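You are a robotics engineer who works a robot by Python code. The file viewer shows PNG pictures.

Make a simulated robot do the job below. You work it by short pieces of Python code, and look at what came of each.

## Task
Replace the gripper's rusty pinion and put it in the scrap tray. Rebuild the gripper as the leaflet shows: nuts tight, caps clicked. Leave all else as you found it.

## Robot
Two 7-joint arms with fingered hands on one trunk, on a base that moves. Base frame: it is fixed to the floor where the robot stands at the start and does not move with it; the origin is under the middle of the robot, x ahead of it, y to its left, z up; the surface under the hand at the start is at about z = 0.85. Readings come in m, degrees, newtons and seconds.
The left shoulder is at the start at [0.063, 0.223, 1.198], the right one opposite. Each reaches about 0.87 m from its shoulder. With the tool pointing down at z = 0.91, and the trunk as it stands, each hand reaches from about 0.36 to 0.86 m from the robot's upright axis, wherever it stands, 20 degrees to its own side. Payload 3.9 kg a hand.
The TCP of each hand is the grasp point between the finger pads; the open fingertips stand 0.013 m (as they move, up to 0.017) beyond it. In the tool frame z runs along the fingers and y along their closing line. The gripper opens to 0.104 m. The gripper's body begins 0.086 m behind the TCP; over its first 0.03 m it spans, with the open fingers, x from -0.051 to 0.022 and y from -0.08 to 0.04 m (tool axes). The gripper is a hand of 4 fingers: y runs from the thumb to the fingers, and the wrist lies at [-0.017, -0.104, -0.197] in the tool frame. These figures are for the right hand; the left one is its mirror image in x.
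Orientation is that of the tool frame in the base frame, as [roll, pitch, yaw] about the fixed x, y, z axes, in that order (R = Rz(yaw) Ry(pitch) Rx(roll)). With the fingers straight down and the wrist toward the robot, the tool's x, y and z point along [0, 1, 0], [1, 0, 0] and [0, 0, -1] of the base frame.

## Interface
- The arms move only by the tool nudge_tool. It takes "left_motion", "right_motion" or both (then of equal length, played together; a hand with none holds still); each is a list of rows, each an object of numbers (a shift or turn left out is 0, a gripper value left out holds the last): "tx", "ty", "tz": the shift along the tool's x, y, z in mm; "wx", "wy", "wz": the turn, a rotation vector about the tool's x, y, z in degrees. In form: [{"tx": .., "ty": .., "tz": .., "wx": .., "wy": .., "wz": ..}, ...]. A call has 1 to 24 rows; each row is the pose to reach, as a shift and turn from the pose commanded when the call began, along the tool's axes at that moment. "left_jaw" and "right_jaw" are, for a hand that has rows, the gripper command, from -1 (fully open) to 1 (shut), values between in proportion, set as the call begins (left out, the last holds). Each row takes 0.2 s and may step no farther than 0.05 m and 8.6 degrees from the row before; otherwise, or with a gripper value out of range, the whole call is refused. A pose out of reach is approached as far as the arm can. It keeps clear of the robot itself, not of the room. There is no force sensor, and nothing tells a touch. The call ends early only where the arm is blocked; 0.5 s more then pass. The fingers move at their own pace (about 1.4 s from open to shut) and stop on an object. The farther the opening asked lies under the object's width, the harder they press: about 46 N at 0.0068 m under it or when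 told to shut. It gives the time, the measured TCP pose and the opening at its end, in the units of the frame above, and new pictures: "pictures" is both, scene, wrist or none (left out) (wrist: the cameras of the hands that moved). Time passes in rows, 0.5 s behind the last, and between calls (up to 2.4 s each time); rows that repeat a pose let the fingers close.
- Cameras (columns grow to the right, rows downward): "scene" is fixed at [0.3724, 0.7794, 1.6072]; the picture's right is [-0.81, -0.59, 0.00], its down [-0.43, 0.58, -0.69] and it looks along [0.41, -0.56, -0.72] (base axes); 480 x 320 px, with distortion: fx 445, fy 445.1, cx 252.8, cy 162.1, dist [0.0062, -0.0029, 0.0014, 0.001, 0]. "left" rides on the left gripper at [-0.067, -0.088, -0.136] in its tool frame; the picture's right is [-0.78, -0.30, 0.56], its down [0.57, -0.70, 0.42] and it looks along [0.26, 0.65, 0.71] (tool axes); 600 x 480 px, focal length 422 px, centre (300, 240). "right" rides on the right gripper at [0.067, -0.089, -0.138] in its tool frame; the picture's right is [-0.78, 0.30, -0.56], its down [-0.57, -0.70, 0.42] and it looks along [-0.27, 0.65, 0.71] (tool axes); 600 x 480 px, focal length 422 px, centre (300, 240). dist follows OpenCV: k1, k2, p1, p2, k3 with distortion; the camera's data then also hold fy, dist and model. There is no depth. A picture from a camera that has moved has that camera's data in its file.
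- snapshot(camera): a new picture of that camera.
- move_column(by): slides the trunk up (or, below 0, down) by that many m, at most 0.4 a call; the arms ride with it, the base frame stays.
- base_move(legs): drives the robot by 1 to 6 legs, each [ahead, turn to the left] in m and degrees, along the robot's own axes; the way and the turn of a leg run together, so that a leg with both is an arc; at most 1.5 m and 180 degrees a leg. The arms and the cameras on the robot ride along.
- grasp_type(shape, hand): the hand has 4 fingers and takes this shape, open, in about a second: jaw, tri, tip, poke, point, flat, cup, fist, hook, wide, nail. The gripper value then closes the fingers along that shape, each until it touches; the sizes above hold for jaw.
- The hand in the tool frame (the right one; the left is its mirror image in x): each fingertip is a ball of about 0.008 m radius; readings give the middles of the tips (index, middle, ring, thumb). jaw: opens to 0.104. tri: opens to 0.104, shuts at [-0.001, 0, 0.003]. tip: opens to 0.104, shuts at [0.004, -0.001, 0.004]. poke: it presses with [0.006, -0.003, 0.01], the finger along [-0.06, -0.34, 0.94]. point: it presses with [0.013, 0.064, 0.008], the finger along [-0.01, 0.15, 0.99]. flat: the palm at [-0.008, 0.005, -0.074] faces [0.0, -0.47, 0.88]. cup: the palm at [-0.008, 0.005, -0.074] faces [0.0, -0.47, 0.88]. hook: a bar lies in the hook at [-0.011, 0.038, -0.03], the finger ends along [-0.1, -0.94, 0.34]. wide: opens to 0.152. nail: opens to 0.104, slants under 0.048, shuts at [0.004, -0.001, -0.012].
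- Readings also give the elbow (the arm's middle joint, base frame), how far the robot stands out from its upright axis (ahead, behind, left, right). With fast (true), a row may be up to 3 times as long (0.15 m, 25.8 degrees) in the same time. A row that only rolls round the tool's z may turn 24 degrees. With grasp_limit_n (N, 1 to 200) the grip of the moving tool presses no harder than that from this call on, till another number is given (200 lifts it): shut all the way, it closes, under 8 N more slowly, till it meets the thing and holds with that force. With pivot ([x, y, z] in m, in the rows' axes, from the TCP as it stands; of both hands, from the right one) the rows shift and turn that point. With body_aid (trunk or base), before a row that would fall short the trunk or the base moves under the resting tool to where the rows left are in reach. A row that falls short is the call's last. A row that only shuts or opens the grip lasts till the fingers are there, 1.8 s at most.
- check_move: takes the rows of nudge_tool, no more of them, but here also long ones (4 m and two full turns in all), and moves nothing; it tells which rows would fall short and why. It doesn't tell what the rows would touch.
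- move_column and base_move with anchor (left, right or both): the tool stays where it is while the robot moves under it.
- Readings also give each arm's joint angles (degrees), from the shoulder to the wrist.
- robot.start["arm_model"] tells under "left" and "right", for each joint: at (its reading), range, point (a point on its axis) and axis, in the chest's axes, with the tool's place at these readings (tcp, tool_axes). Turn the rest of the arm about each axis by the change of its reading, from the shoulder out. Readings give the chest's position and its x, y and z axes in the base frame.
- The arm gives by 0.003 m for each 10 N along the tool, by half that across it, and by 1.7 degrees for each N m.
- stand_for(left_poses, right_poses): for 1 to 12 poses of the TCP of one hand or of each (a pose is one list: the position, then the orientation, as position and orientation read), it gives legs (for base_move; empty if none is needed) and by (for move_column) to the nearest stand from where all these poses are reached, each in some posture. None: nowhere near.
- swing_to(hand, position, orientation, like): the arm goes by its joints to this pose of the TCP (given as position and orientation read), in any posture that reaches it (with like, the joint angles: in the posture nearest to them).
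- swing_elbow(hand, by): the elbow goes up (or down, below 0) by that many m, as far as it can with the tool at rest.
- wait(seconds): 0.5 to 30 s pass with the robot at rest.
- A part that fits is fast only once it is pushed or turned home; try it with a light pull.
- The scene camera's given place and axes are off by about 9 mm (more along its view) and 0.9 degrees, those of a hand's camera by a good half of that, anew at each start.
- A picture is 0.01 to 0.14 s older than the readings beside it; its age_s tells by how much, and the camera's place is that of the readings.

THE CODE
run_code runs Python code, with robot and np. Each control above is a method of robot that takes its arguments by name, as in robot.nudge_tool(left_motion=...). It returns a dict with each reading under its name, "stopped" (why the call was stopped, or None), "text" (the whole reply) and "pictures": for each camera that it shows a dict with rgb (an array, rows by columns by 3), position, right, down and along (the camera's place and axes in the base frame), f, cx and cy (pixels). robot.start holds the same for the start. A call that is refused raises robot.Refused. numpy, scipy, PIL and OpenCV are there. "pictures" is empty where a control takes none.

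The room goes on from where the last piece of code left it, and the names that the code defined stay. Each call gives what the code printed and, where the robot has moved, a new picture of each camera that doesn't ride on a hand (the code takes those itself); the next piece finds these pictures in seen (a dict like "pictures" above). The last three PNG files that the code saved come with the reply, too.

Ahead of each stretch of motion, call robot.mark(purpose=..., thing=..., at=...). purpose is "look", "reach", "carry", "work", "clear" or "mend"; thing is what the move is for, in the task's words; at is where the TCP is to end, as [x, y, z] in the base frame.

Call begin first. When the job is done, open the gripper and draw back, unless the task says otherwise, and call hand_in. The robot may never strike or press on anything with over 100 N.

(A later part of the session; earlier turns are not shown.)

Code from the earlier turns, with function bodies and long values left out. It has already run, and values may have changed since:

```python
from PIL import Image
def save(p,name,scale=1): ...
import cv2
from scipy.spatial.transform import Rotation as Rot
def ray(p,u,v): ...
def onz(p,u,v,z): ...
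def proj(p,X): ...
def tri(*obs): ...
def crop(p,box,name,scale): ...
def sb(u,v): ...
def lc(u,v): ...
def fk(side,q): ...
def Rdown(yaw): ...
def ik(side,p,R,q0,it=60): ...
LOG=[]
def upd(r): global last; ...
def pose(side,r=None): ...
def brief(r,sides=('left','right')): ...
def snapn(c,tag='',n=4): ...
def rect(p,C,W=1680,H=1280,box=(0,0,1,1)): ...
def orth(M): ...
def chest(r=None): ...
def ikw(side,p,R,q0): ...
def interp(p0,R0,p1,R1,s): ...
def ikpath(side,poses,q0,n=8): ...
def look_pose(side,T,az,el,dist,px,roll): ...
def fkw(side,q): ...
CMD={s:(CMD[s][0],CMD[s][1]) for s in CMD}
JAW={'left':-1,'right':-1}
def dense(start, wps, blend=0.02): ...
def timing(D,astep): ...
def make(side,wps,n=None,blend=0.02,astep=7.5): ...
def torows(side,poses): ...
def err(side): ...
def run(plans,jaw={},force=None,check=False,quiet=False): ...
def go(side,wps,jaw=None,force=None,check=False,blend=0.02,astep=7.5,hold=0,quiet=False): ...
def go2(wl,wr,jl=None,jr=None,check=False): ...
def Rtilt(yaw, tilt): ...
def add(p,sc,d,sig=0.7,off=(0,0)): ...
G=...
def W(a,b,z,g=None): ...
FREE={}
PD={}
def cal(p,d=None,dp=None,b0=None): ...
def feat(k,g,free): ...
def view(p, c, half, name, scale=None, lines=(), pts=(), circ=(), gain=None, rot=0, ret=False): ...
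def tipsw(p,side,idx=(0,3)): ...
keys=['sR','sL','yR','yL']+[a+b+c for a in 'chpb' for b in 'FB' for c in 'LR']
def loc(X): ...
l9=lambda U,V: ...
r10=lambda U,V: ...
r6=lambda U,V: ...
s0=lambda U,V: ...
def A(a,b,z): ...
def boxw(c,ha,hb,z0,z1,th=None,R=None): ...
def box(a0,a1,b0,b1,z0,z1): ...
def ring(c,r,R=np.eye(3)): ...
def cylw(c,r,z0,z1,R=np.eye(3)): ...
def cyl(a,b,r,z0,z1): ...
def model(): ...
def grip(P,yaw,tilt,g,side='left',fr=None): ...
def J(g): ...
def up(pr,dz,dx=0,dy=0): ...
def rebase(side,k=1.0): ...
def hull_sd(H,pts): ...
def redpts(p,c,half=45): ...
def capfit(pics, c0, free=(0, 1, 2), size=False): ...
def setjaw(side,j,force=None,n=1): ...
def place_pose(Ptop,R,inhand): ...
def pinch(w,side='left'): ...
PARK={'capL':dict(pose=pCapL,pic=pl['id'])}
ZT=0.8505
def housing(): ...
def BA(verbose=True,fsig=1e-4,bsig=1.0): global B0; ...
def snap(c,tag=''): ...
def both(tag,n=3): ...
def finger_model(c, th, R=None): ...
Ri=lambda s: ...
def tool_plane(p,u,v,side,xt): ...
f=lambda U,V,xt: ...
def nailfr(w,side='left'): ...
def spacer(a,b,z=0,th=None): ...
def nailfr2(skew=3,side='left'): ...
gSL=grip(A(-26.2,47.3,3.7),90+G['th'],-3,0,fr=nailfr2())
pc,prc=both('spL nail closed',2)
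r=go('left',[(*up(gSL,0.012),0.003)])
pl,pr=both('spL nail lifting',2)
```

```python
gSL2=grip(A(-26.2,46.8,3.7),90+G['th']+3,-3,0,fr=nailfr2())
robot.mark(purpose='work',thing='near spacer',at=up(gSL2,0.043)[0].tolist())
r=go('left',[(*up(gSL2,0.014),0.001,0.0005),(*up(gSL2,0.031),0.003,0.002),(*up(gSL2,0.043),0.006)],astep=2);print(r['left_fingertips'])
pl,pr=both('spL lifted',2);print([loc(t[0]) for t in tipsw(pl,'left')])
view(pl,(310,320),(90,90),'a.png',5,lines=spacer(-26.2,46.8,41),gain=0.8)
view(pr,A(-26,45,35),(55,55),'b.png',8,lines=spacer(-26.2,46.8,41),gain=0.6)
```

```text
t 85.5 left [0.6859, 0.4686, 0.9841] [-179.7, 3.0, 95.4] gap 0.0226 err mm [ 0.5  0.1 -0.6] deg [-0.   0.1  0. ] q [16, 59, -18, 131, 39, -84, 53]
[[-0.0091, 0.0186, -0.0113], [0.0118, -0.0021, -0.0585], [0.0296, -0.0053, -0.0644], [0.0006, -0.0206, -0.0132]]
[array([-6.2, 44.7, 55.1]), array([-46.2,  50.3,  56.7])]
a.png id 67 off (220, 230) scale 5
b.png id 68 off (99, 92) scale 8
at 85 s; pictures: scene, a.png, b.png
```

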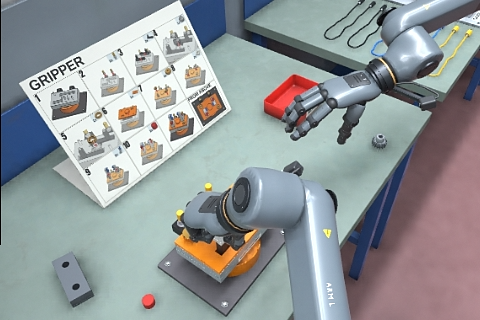

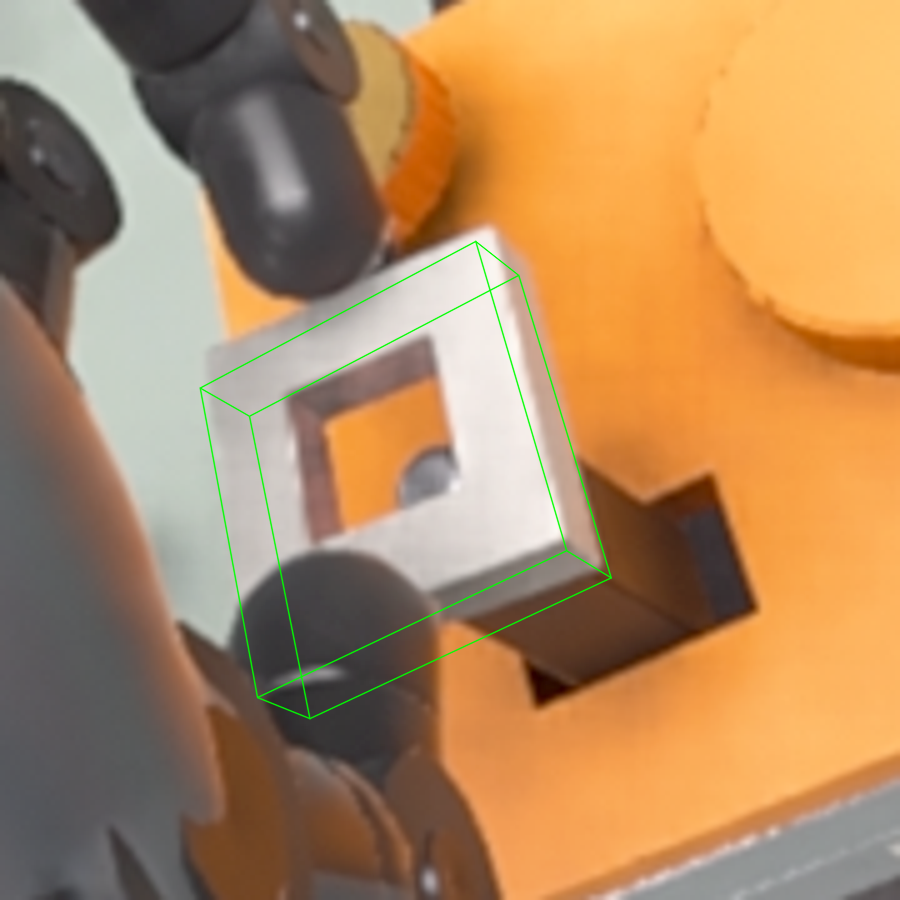

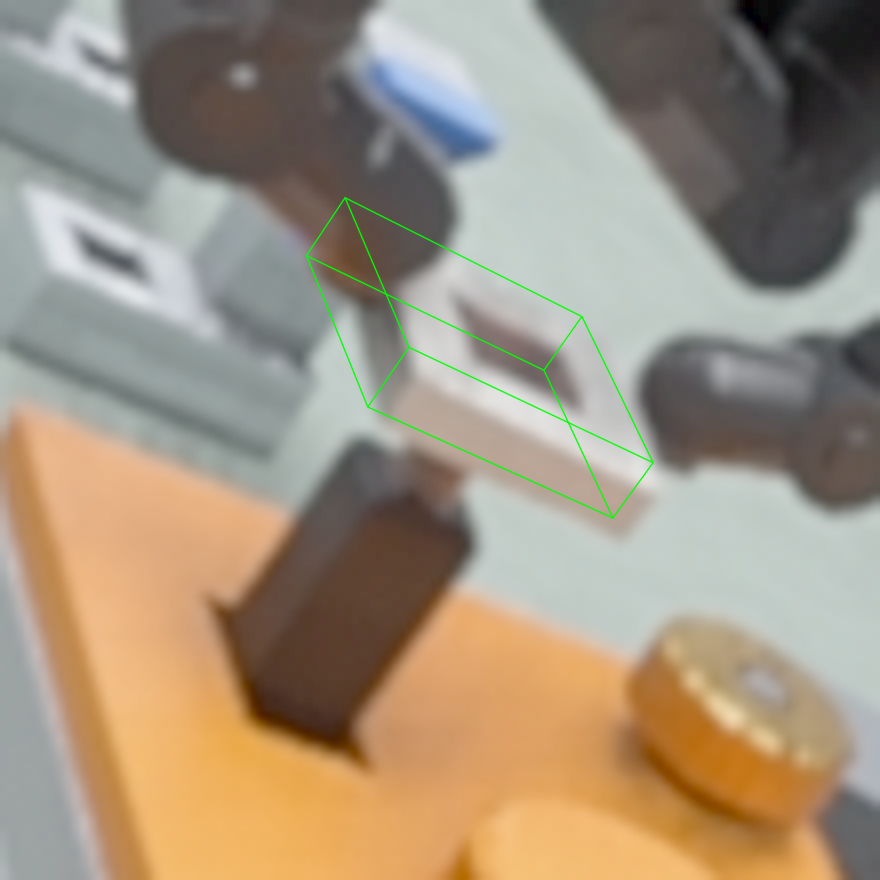

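```python
Rr=gSL2[1]
pSL=(np.array([0.605,0.672,ZT+0.0038]),Rr)
wl=[([0.68,0.50,0.992],Rr,0.015,0.02),([0.612,0.65,0.95],Rr,0.03,0.04),(*up(pSL,0.014),0.022,0.008),(*pSL,0.005)]
r=go('left',wl,check=True)
if 'every row is in reach' in r['text']:
    robot.mark(purpose='carry',thing='near spacer',at=pSL[0].tolist())
    r=go('left',wl);print(r['left_fingertips'],r['left_elbow'])
    p0=snapn('left','spL down',2)
    robot.mark(purpose='clear',thing='near spacer',at=pSL[0].tolist())
    setjaw('left',J(0.031))
    pl,pr=both('spL released');PARK['spL']=dict(pose=pSL,pic=pl['id'])
    m=boxw([0.606,0.668,ZT],15,15,0,8,0)
    Image.fromarray(np.hstack([view(p,(310,320),(75,90),'',5,lines=m,gain=0.8,ret=True) for p in(p0,pl)])).save('a.png')
    def post(a,b): return box(a-6.5,a+6.5,b-6.5,b+6.5,0,27.5)+cyl(a,b,3.7,27.5,36.5)
    view(pr,A(0,0,15),90,'b.png',7,lines=post(-26,46.8)+post(27,-44)+spacer(27,-44),gain=0.8)
```

```text
[15] every row is in reach
left fingertips at the last pose, as now bent (base frame): [[0.624, 0.666, 0.866], [0.602, 0.686, 0.912], [0.597, 0.705, 0.917], [0.584, 0.672, 0.867]]
t 88.9 left [0.6049, 0.6725, 0.8537] [-179.7, 3.0, 95.4] gap 0.0228 err mm [-0.1  0.5 -0.6] deg [-0.   0.1  0. ] q [-23, 54, 10, 120, 46, -58, 19]
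[[-0.0091, 0.0186, -0.0113], [0.0118, -0.0021, -0.0585], [0.0296, -0.0053, -0.0644], [0.0009, -0.0222, -0.0126]] [0.1484, 0.6729, 1.0375]
t 90.2 left [0.605, 0.6725, 0.8535] [-179.7, 3.0, 95.4] gap 0.0308 err mm [ 0.   0.5 -0.8] deg [-0.   0.1  0. ] q [-23, 53, 10, 120, 46, -58, 19]
  tips [-0.0087, 0.0238, -0.0116] [0.0001, -0.0245, -0.0133]
 id 69 off (235, 230) scale 5
 id 70 off (235, 230) scale 5
b.png id 71 off (90, 115) scale 7
at 90 s; pictures: scene, a.png, b.png
```

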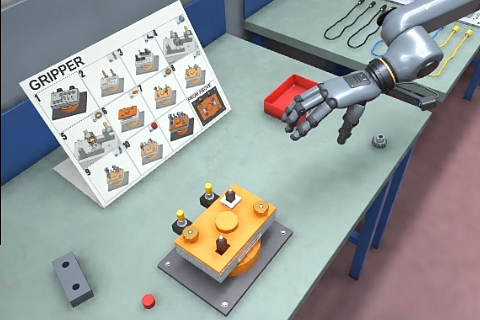

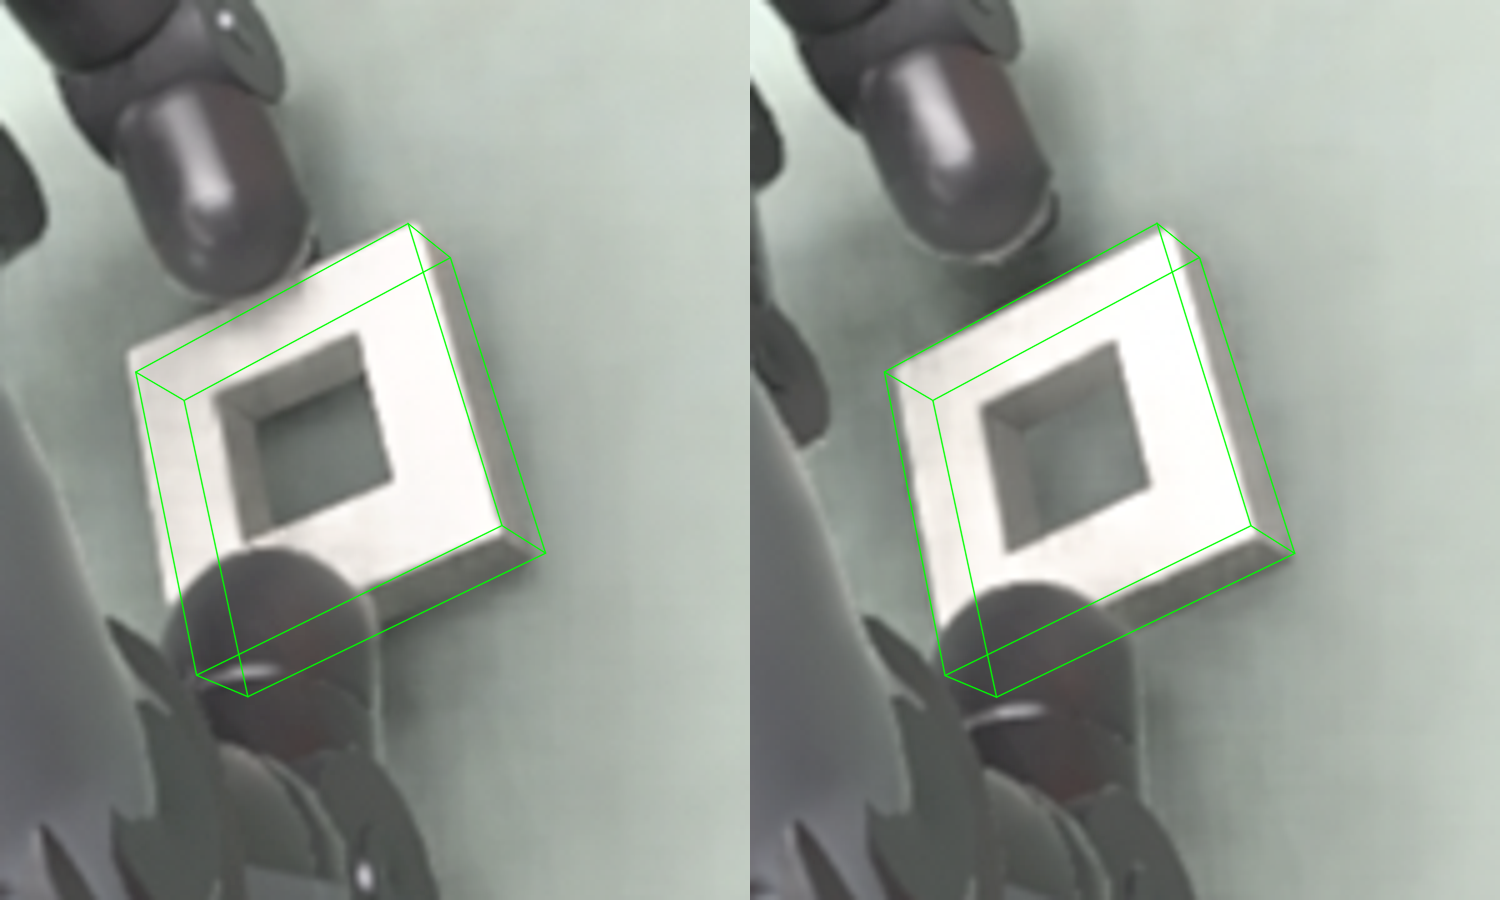

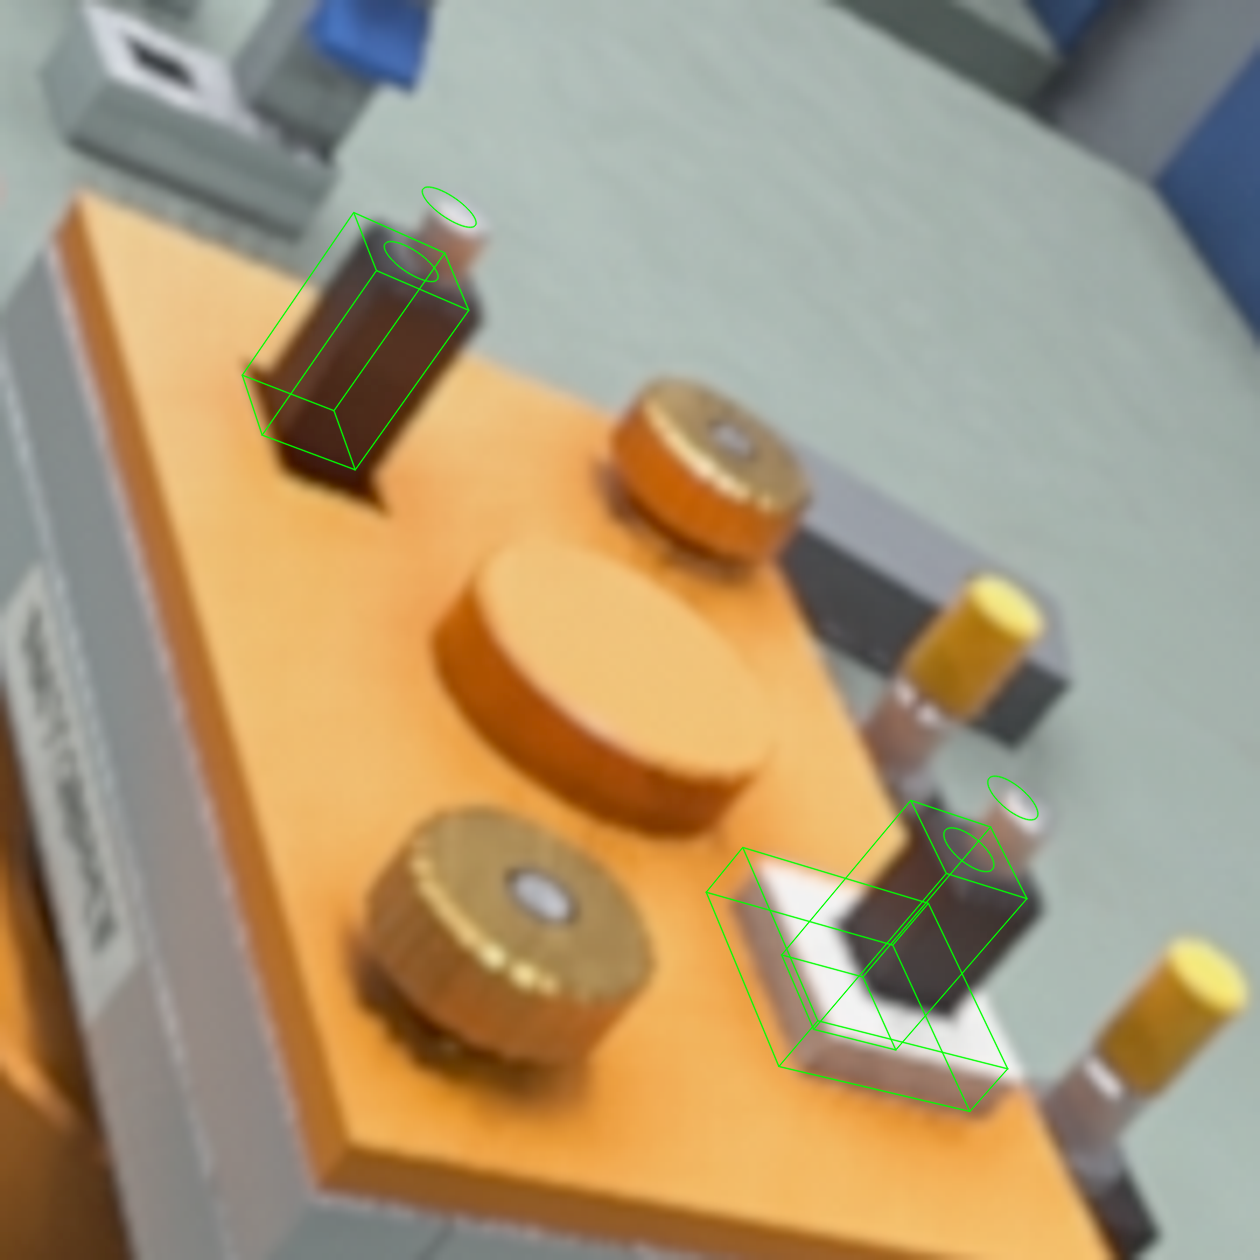

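```python
def static_shift(p,ref=10):
    a=cv2.cvtColor(LOG[ref]['rgb'],cv2.COLOR_RGB2GRAY).astype(np.float32)[335:400,25:245];b=cv2.cvtColor(p['rgb'],cv2.COLOR_RGB2GRAY).astype(np.float32)[335:400,25:245]
    hp=lambda x:x-cv2.GaussianBlur(x,(0,0),4)
    M=np.eye(2,3,dtype=np.float32);cc,M=cv2.findTransformECC(hp(a),hp(b),M,cv2.MOTION_TRANSLATION,(3,50,1e-5),None,3)
    return M[:,2],cc
def pin_right(b,ref=10):
    if np.linalg.norm(b['position']-LOG[ref]['position'])<0.004:
        try: sh,cc=static_shift(b,ref)
        except Exception: return
        for k in('position','right','down','along'): b[k]=LOG[ref][k]
        PD[b['id']]=PD[ref];b['cx']=300+float(sh[0]);b['cy']=240+float(sh[1])
        if np.abs(sh).max()>0.7: print('observer shift',sh,cc)
def both(tag,n=3):
    a,b=snapn('left',tag,n),snapn('right',tag,n);pin_right(b);return a,b
for p in LOG[11:]:
    if p['cam']=='right': pin_right(p)
print([(p['id'],round(p['cx']-300,2),round(p['cy']-240,2)) for p in LOG[11:] if p['cam']=='right'])
def spacer(a,b,z=0,th=None): return boxw(A(a,b,0),14.6,14.6,z,z+8,th)
PARK['spL'].update(c=np.array([0.6057,0.6677,ZT]),th=-1.0)
gSR=grip(A(29,-44,3.2),G['th']-1,-3,0,fr=nailfr2());print(gSR[0],Rot.from_matrix(gSR[1]).as_euler('xyz',degrees=True))
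Ri=lambda s:interp(*CMD['left'],*gSR,s)[1]
wl=[(CMD['left'][0]+[0,0,0.03],Ri(0.02),0.02,0.015),([0.64,0.60,1.0],Ri(0.45),0.04,0.05),(*up(gSR,0.058,0,0.0),0.04,0.012),(*up(gSR,0.035),0.02,0.004),(*gSR,0.009)]
r=go('left',wl,check=True)
if 'every row is in reach' in r['text']:
    robot.mark(purpose='reach',thing='far spacer',at=gSR[0].tolist())
    go('left',wl,jaw=J(0.031))
    pl,pr=both('spR open');print([loc(t[0]) for t in tipsw(pl,'left')])
    view(pl,(370,310),(150,130),'a.png',4,lines=spacer(27.5,-44)+housing(),circ=tipsw(pl,'left'),gain=0.8,pts=[feat(k,G,FREE) for k in keys])
    view(pr,A(27,-44,20),70,'b.png',8,lines=spacer(27.5,-44),circ=tipsw(pr,'left'),gain=0.6)
```

```text
observer shift [1.3967 0.3839] 0.9780061649041193
observer shift [1.234  0.4261] 0.9784007210156822
observer shift [1.4055 0.4131] 0.9776615529708601
observer shift [1.3757 0.434 ] 0.97391741771864
observer shift [1.445  0.4389] 0.9759386170865362
observer shift [1.284  0.3313] 0.9688810921540362
observer shift [1.339  0.3036] 0.9695114301076085
observer shift [1.3847 0.3719] 0.9775718671649781
observer shift [1.3106 0.4192] 0.9769534735891734
observer shift [1.3085 0.3077] 0.9804220669849203
observer shift [1.4825 0.3916] 0.9771598099833096
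observer shift [1.38  0.433] 0.969414406281434
observer shift [1.3318 0.2737] 0.973663145711313
observer shift [1.4509 0.4173] 0.9774417302846667
observer shift [1.5481 0.4707] 0.9759523393889167
observer shift [1.7444 0.3527] 0.9722454353807738
observer shift [1.7358 0.3476] 0.9723699525242525
observer shift [1.429  0.3318] 0.9757342576507467
observer shift [1.201  0.4352] 0.9789464449263948
observer shift [1.4229 0.3638] 0.9783457570554904
observer shift [1.4892 0.4975] 0.9751682730648353
observer shift [1.3753 0.3604] 0.9788285278997061
observer shift [1.4469 0.4348] 0.976115764460602
observer shift [1.3111 0.3965] 0.9787768253719419
observer shift [1.5812 0.3882] 0.976940771033622
observer shift [1.0231 0.2633] 0.9834726001443516
observer shift [1.3934 0.2932] 0.9802248875537859
observer shift [1.4856 0.3891] 0.9763950995502187
[(12, 1.4, 0.38), (14, 1.23, 0.43), (16, 1.41, 0.41), (18, 1.38, 0.43), (20, 1.44, 0.44), (22, 1.28, 0.33), (24, 1.34, 0.3), (27, 1.38, 0.37), (29, 1.31, 0.42), (32, 1.31, 0.31), (35, 1.48, 0.39), (37, 1.38, 0.43), (39, 1.33, 0.27), (42, 1.45, 0.42), (44, 1.55, 0.47), (46, 1.74, 0.35), (48, 1.74, 0.35), (50, 1.43, 0.33), (52, 1.2, 0.44), (54, 1.42, 0.36), (56, 1.49, 0.5), (58, 1.38, 0.36), (60, 1.45, 0.43), (62, 1.31, 0.4), (64, 1.58, 0.39), (66, 1.02, 0.26), (68, 1.39, 0.29), (71, 1.49, 0.39)]
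[0.7438 0.3724 0.9412] [-179.8428    2.9959    1.3843]
[20] every row is in reach
left fingertips at the last pose, as now bent (base frame): [[0.736, 0.35, 0.952], [0.757, 0.376, 0.987], [0.777, 0.381, 0.994], [0.744, 0.398, 0.954]]
t 94.7 left [0.7439, 0.3737, 0.9414] [-179.9, 3.1, 1.2] gap 0.0314 err mm [0.1 1.3 0.2] deg [-0.1  0.1 -0.2] q [46, 44, -29, 88, 91, -87, -50]
observer shift [1.3652 0.289 ] 0.9700227128127367
[array([ 26.1, -67.2,  12.7]), array([ 33.4, -18.6,  14. ])]
a.png id 72 off (220, 180) scale 4
b.png id 73 off (156, 174) scale 8
at 95 s; pictures: scene, a.png, b.png
```

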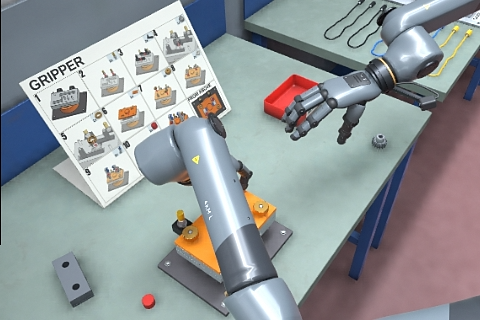

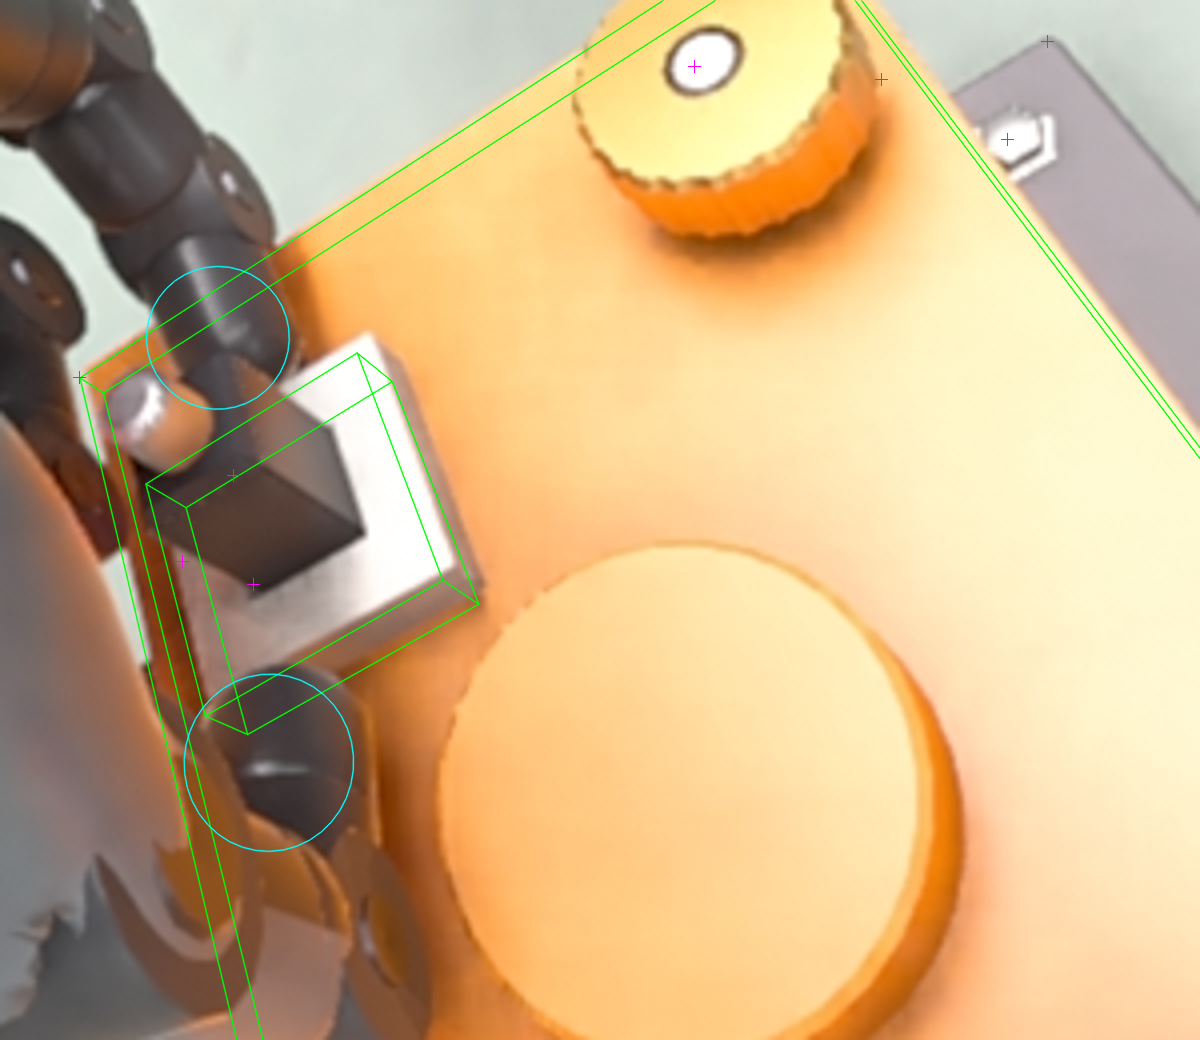

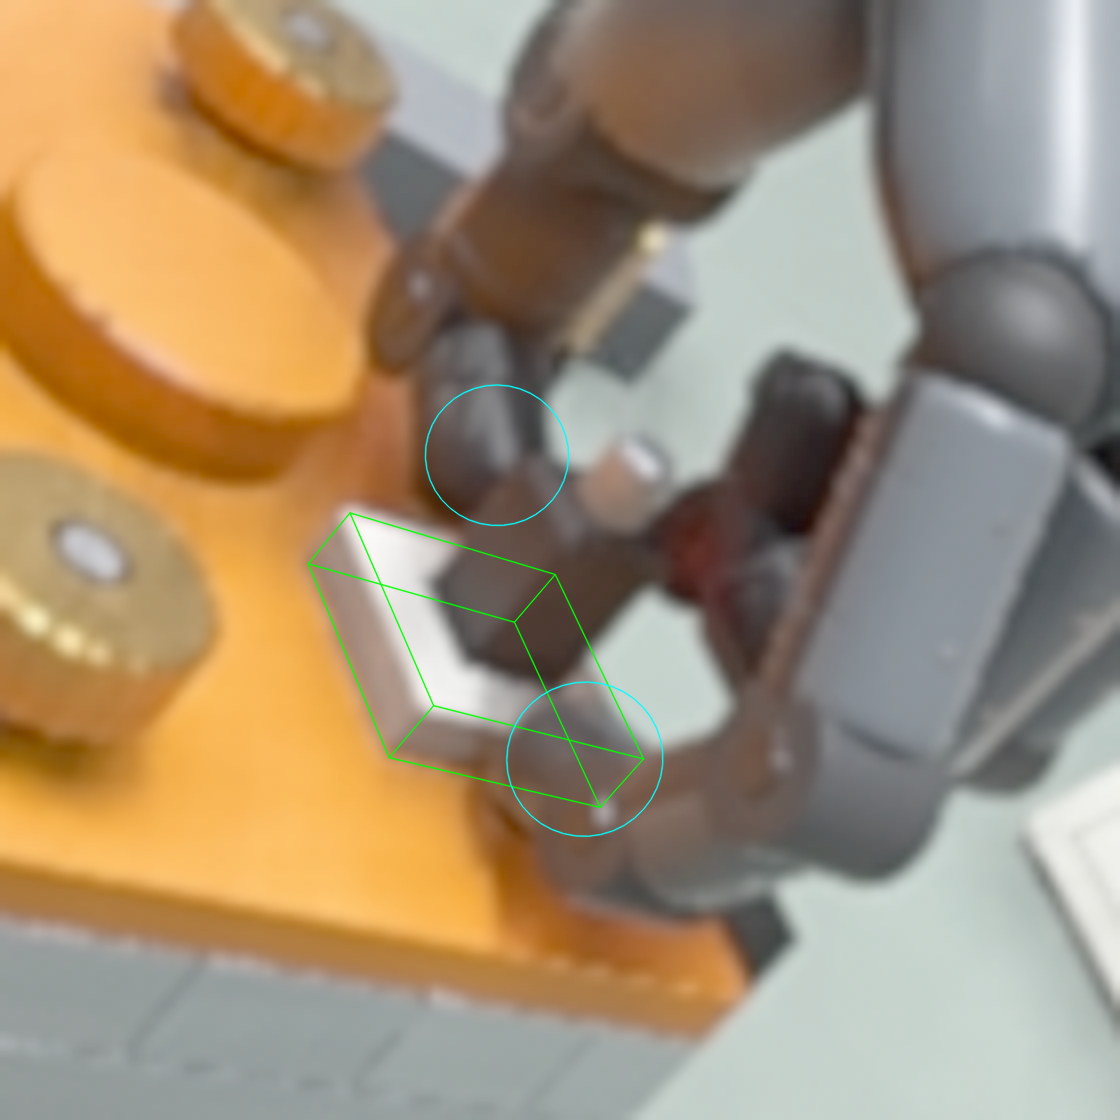

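```python
def pin_right(b,ref=10):
    if np.linalg.norm(b['position']-LOG[ref]['position'])<0.004:
        try: sh,cc=static_shift(b,ref)
        except Exception: return
        for k in('position','right','down','along'): b[k]=LOG[ref][k]
        PD[b['id']]=PD[ref];b['cx']=300+float(sh[0]);b['cy']=240+float(sh[1])
        if np.abs(sh-[1.4,0.38]).max()>0.8: print('observer shift',sh,cc)
gSR2=grip(A(29,-44.5,3.2),G['th']+2.5,-3,0,fr=nailfr2())
robot.mark(purpose='work',thing='far spacer',at=up(gSR2,0.043)[0].tolist())
r=setjaw('left',1,10,n=3)
if 0.018<r['left_finger_gap']<0.027:
    r=go('left',[(*up(gSR2,0.005),0.0025,0.001),(*up(gSR2,0.031),0.003,0.002),(*up(gSR2,0.043),0.006)],astep=2);print(r['left_fingertips'])
pl,pr=both('spR lifted',2);print([loc(t[0]) for t in tipsw(pl,'left')])
view(pl,(310,320),(90,90),'a.png',5,lines=spacer(27.5,-44.5,41),gain=0.8)
view(pr,A(27,-44,35),(55,55),'b.png',8,lines=spacer(27.5,-44.5,41),gain=0.6)
```

```text
t 96.6 left [0.7433, 0.3726, 0.9411] [-179.9, 3.1, 1.3] gap 0.025 err mm [-0.5  0.2 -0.1] deg [-0.1  0.1 -0.1] q [46, 44, -29, 88, 91, -87, -50]
  tips [-0.0088, 0.0191, -0.0116] [0.0001, -0.0211, -0.0129]
t 99.9 left [0.7438, 0.3728, 0.9827] [-179.7, 3.2, 4.7] gap 0.0241 err mm [ 0.   0.6 -1.5] deg [ 0.1  0.2 -0.2] q [48, 45, -27, 91, 92, -89, -43]
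[[-0.0088, 0.0191, -0.0116], [0.0114, -0.0033, -0.0571], [0.0302, -0.0052, -0.0639], [0.0001, -0.0211, -0.0129]]
[array([ 27. , -63.8,  54. ]), array([ 32.2, -23. ,  55. ])]
a.png id 74 off (220, 230) scale 5
b.png id 75 off (181, 177) scale 8
at 100 s; pictures: scene, a.png, b.png
```

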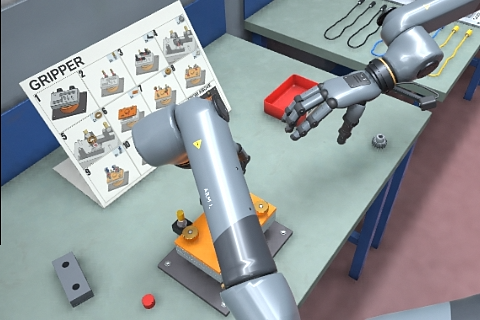

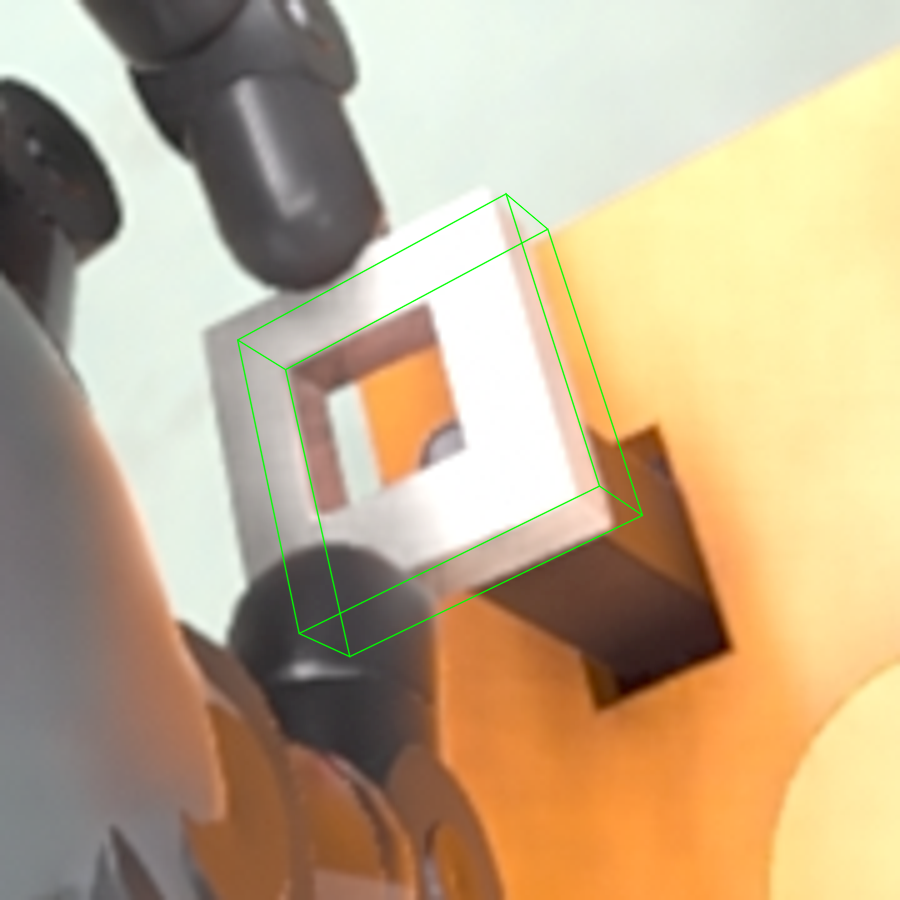

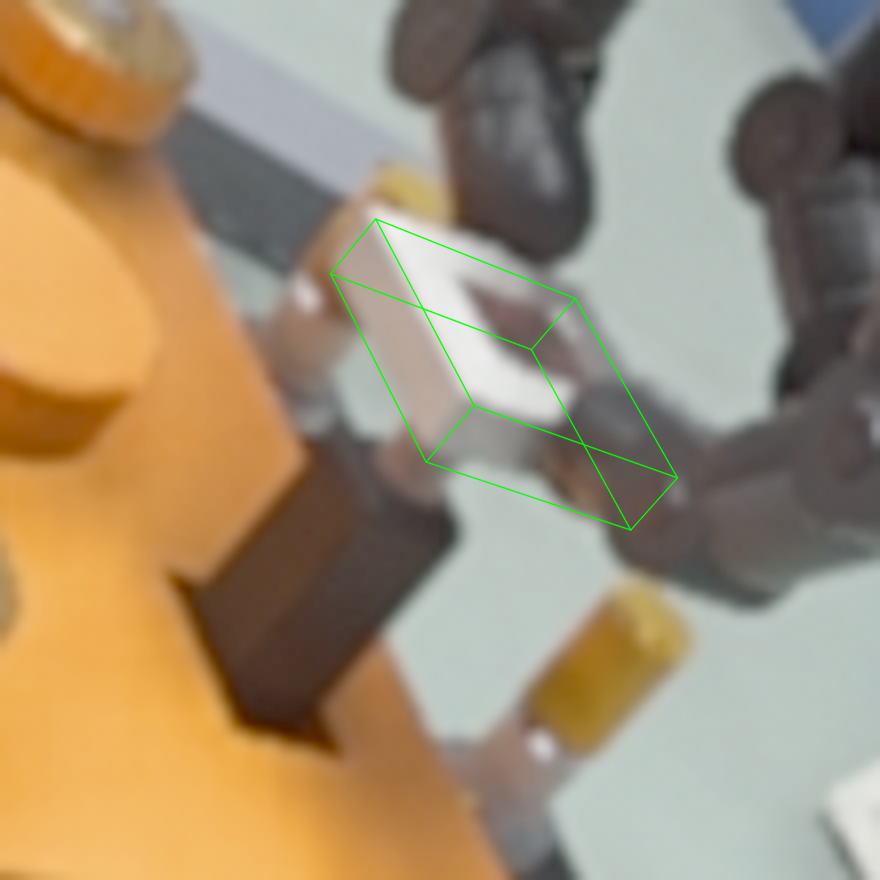

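```python
Rr=gSR2[1]
pSR=(np.array([0.665,0.722,ZT+0.0022]),Rr)
wl=[([0.74,0.395,1.003],Rr,0.015,0.015),([0.69,0.58,1.0],Rr,0.035,0.04),([0.667,0.71,0.94],Rr,0.03,0.03),(*up(pSR,0.014),0.022,0.008),(*pSR,0.005)]
r=go('left',wl,check=True)
if 'every row is in reach' in r['text']:
    robot.mark(purpose='carry',thing='far spacer',at=pSR[0].tolist())
    r=go('left',wl);print(r['left_fingertips'],r['left_elbow'])
    p0=snapn('left','spR down',2)
    robot.mark(purpose='clear',thing='far spacer',at=pSR[0].tolist())
    setjaw('left',J(0.032))
    pl,pr=both('spR released');PARK['spR']=dict(pose=pSR,pic=pl['id'])
    m=boxw([0.659,0.721,ZT],14.6,14.6,0,8,0)
    Image.fromarray(np.hstack([view(p,(310,320),(75,90),'',5,lines=m,gain=0.8,ret=True) for p in(p0,pl)])).save('a.png')
    save(pl,'b.png',2)
```

```text
[19] every row is in reach
left fingertips at the last pose, as now bent (base frame): [[0.658, 0.703, 0.865], [0.679, 0.727, 0.909], [0.698, 0.73, 0.915], [0.664, 0.744, 0.866]]
t 104.1 left [0.6645, 0.7212, 0.8527] [-179.8, 3.2, 4.7] gap 0.0242 err mm [-0.5 -0.8  0. ] deg [ 0.   0.2 -0.2] q [32, 59, -14, 56, 96, -99, -95]
[[-0.0088, 0.0191, -0.0116], [0.0114, -0.0033, -0.0571], [0.0299, -0.0051, -0.0645], [-0.0004, -0.0209, -0.0128]] [0.3734, 0.669, 1.0917]
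t 105.3 left [0.6647, 0.7211, 0.8526] [-179.8, 3.0, 4.9] gap 0.0326 err mm [-0.3 -0.9 -0.1] deg [0. 0. 0.] q [32, 59, -14, 56, 96, -99, -95]
  tips [-0.0093, 0.0235, -0.0119] [-0.0001, -0.025, -0.0127]
 id 76 off (235, 230) scale 5
 id 77 off (235, 230) scale 5
at 105 s; pictures: scene, a.png, b.png
```

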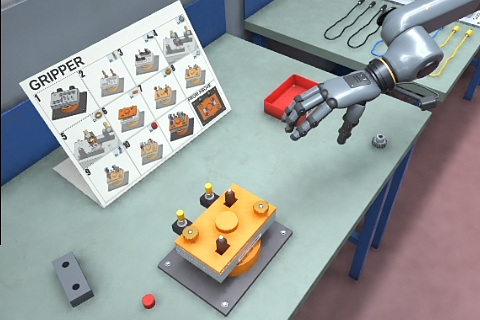

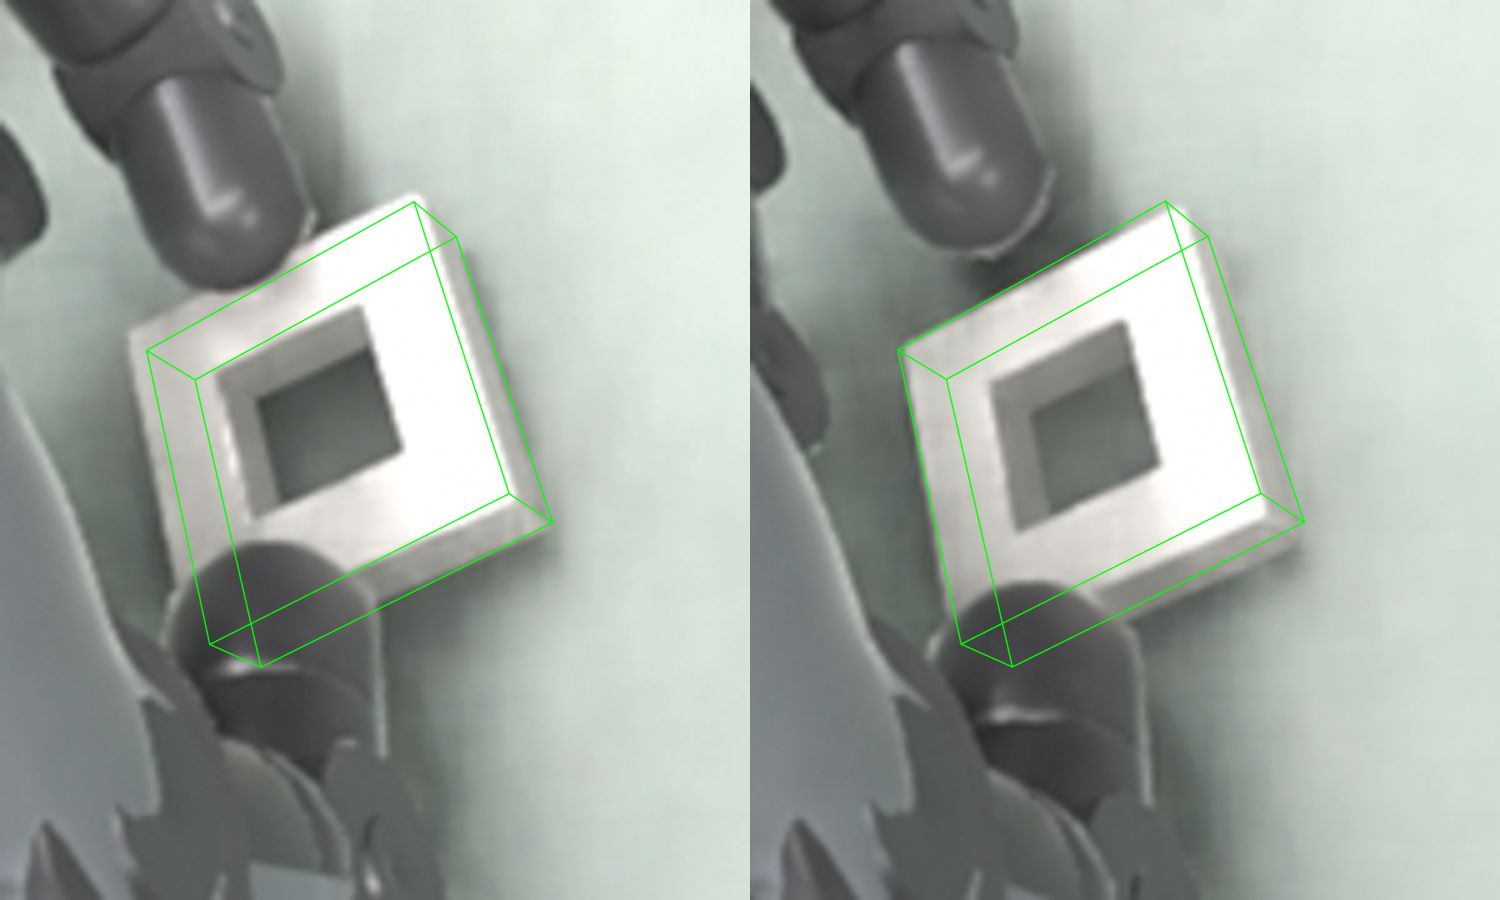

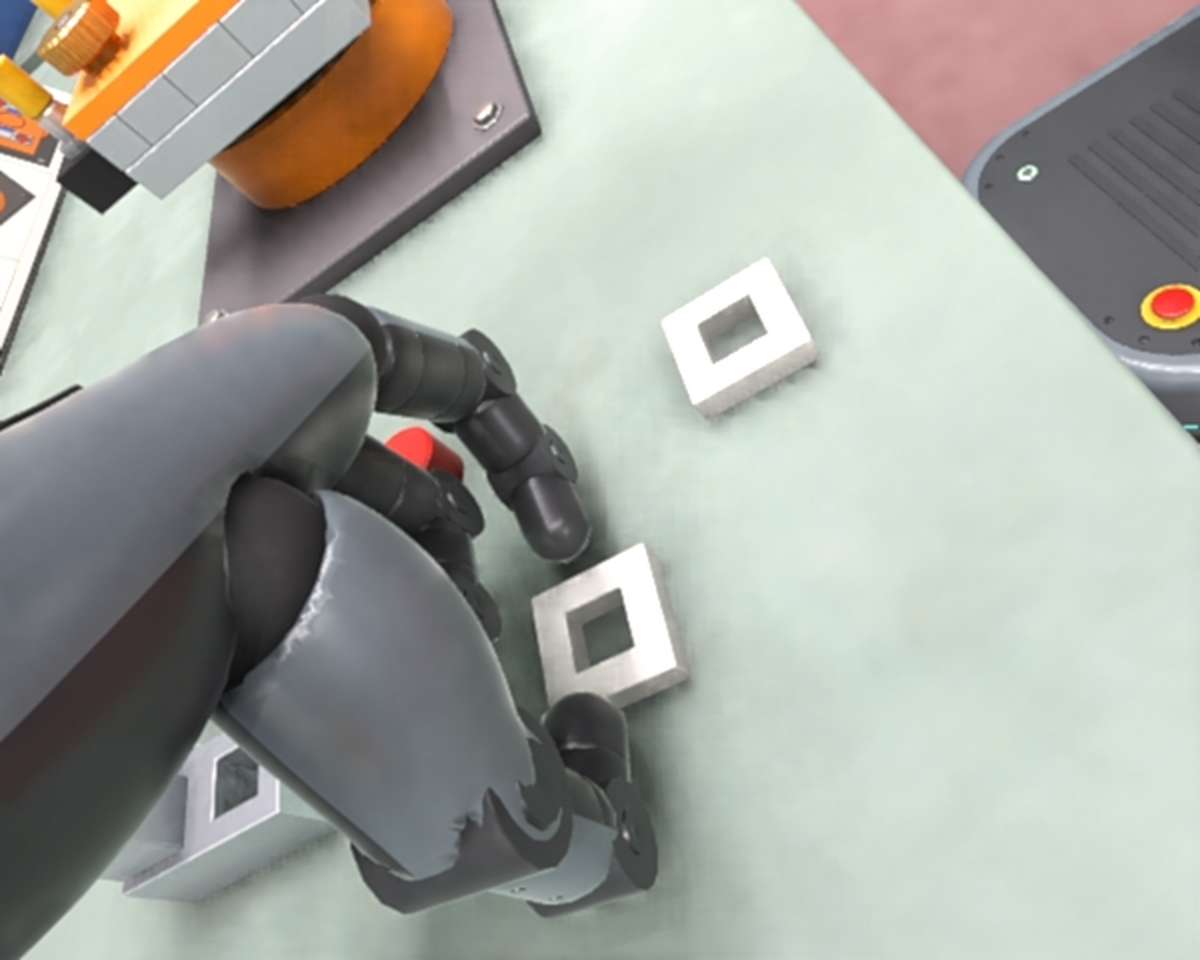

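```python
PARK['spR'].update(c=np.array([0.6587,0.7218,ZT]),th=-1.0)
import re
nL=A(G['sa']*1e3,G['sb']*1e3,17);nR=A(-G['sa']*1e3,-G['sb']*1e3,17);print(nL,nR)
for n in(nL,nR):
    P_=n+[0,0,-0.002]
    for sgn in(-1,1):
        ps=[(P_+[0,0,0.06],Rdown(0)),(P_,Rdown(0))]+[(P_,Rdown(sgn*15*k)) for k in range(1,12)]
        r=run({'left':ps},check=True)
```

```text
[0.7453 0.4768 0.9577] [0.6767 0.3575 0.9577]
[13] left hand would fall short: row 11, 12, 13 (row 11: joint 6, 7 at its end (1 is at the shoulder); short by 0.001 m and 11.0 degrees; another posture of the arm reaches the last pose; with body_aid the robot looks for a place from which the rows are in reach)
left fingertips at the last pose, as now bent (base frame): [[0.748, 0.502, 0.968], [0.736, 0.472, 1.002], [0.718, 0.463, 1.011], [0.753, 0.454, 0.969]]
[13] every row is in reach
left fingertips at the last pose, as now bent (base frame): [[0.76, 0.498, 0.968], [0.734, 0.478, 1.002], [0.715, 0.479, 1.011], [0.74, 0.453, 0.969]]
[13] left hand would fall short: row 12, 13 (row 12: the arm would meet the other arm; short by 0.0 m and 9.0 degrees; the last pose is in reach with the trunk moved by -0.05 m; with body_aid the robot looks for a place from which the rows are in reach)
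left fingertips at the last pose, as now bent (base frame): [[0.68, 0.383, 0.968], [0.667, 0.353, 1.002], [0.65, 0.344, 1.011], [0.684, 0.334, 0.969]]
[13] every row is in reach
left fingertips at the last pose, as now bent (base frame): [[0.691, 0.378, 0.968], [0.665, 0.358, 1.002], [0.646, 0.359, 1.011], [0.671, 0.334, 0.969]]
at 105 s; pictures: scene
```

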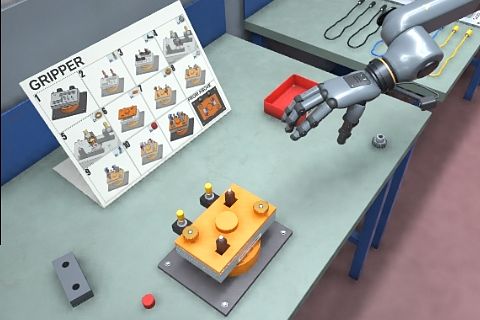

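```python
def tripose(c,yaw,z,m=np.array([0.001,-0.0003,0.0035])):
    R=Rdown(yaw);return (np.array([c[0],c[1],z])-R@m,R)
zc=G['zc']
gN=tripose(nL,-60,zc+0.0118)
Ri=lambda s:interp(*CMD['left'],*gN,s)[1]
wl=[(CMD['left'][0]+[0,0,0.035],Ri(0.0),0.022,0.015),([0.69,0.62,0.99],Ri(0.35),0.04,0.05),(*up(gN,0.055),0.035)]
r=go('left',wl,check=True)
if 'every row is in reach' in r['text']:
    robot.mark(purpose='reach',thing='left thumb nut',at=up(gN,0.055)[0].tolist())
    go('left',wl)
    r=upd(robot.grasp_type(shape='tri',hand='left'));print(r['left_fingertips'],r['left_finger_gap']);JAW['left']=-1
    pl,pr=both('nutL above')
    def nutm(c,dz=0): return cylw([c[0],c[1],zc],13.7,5+dz,17+dz)
    view(pl,(400,280),(190,190),'a.png',3,lines=nutm(nL)+housing(),circ=tipsw(pl,'left',(0,1,3)),gain=0.8,pts=[feat(k,G,FREE) for k in keys])
    view(pr,nL+[0,0,0.03],100,'b.png',5,lines=nutm(nL),circ=tipsw(pr,'left',(0,1,3)),gain=0.7)
```

```text
[12] every row is in reach
left fingertips at the last pose, as now bent (base frame): [[0.72, 0.475, 1.023], [0.753, 0.47, 1.057], [0.766, 0.456, 1.066], [0.766, 0.492, 1.024]]
t 108.2 left [0.7446, 0.478, 1.0108] [-179.9, 0.2, -60.0] gap 0.0326 err mm [ 0.1  0.5 -0.2] deg [ 0.2  0.  -0. ] q [79, 50, -65, 58, 119, -114, -119]
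[[-0.0122, 0.0583, 0.0033], [0.0111, 0.0552, 0.0039], [0.0293, -0.0073, -0.0542], [0.0003, -0.0589, 0.0018]] 0.0919
a.png id 79 off (210, 90) scale 3
b.png id 80 off (112, 55) scale 5
at 113 s; pictures: scene, a.png, b.png
```

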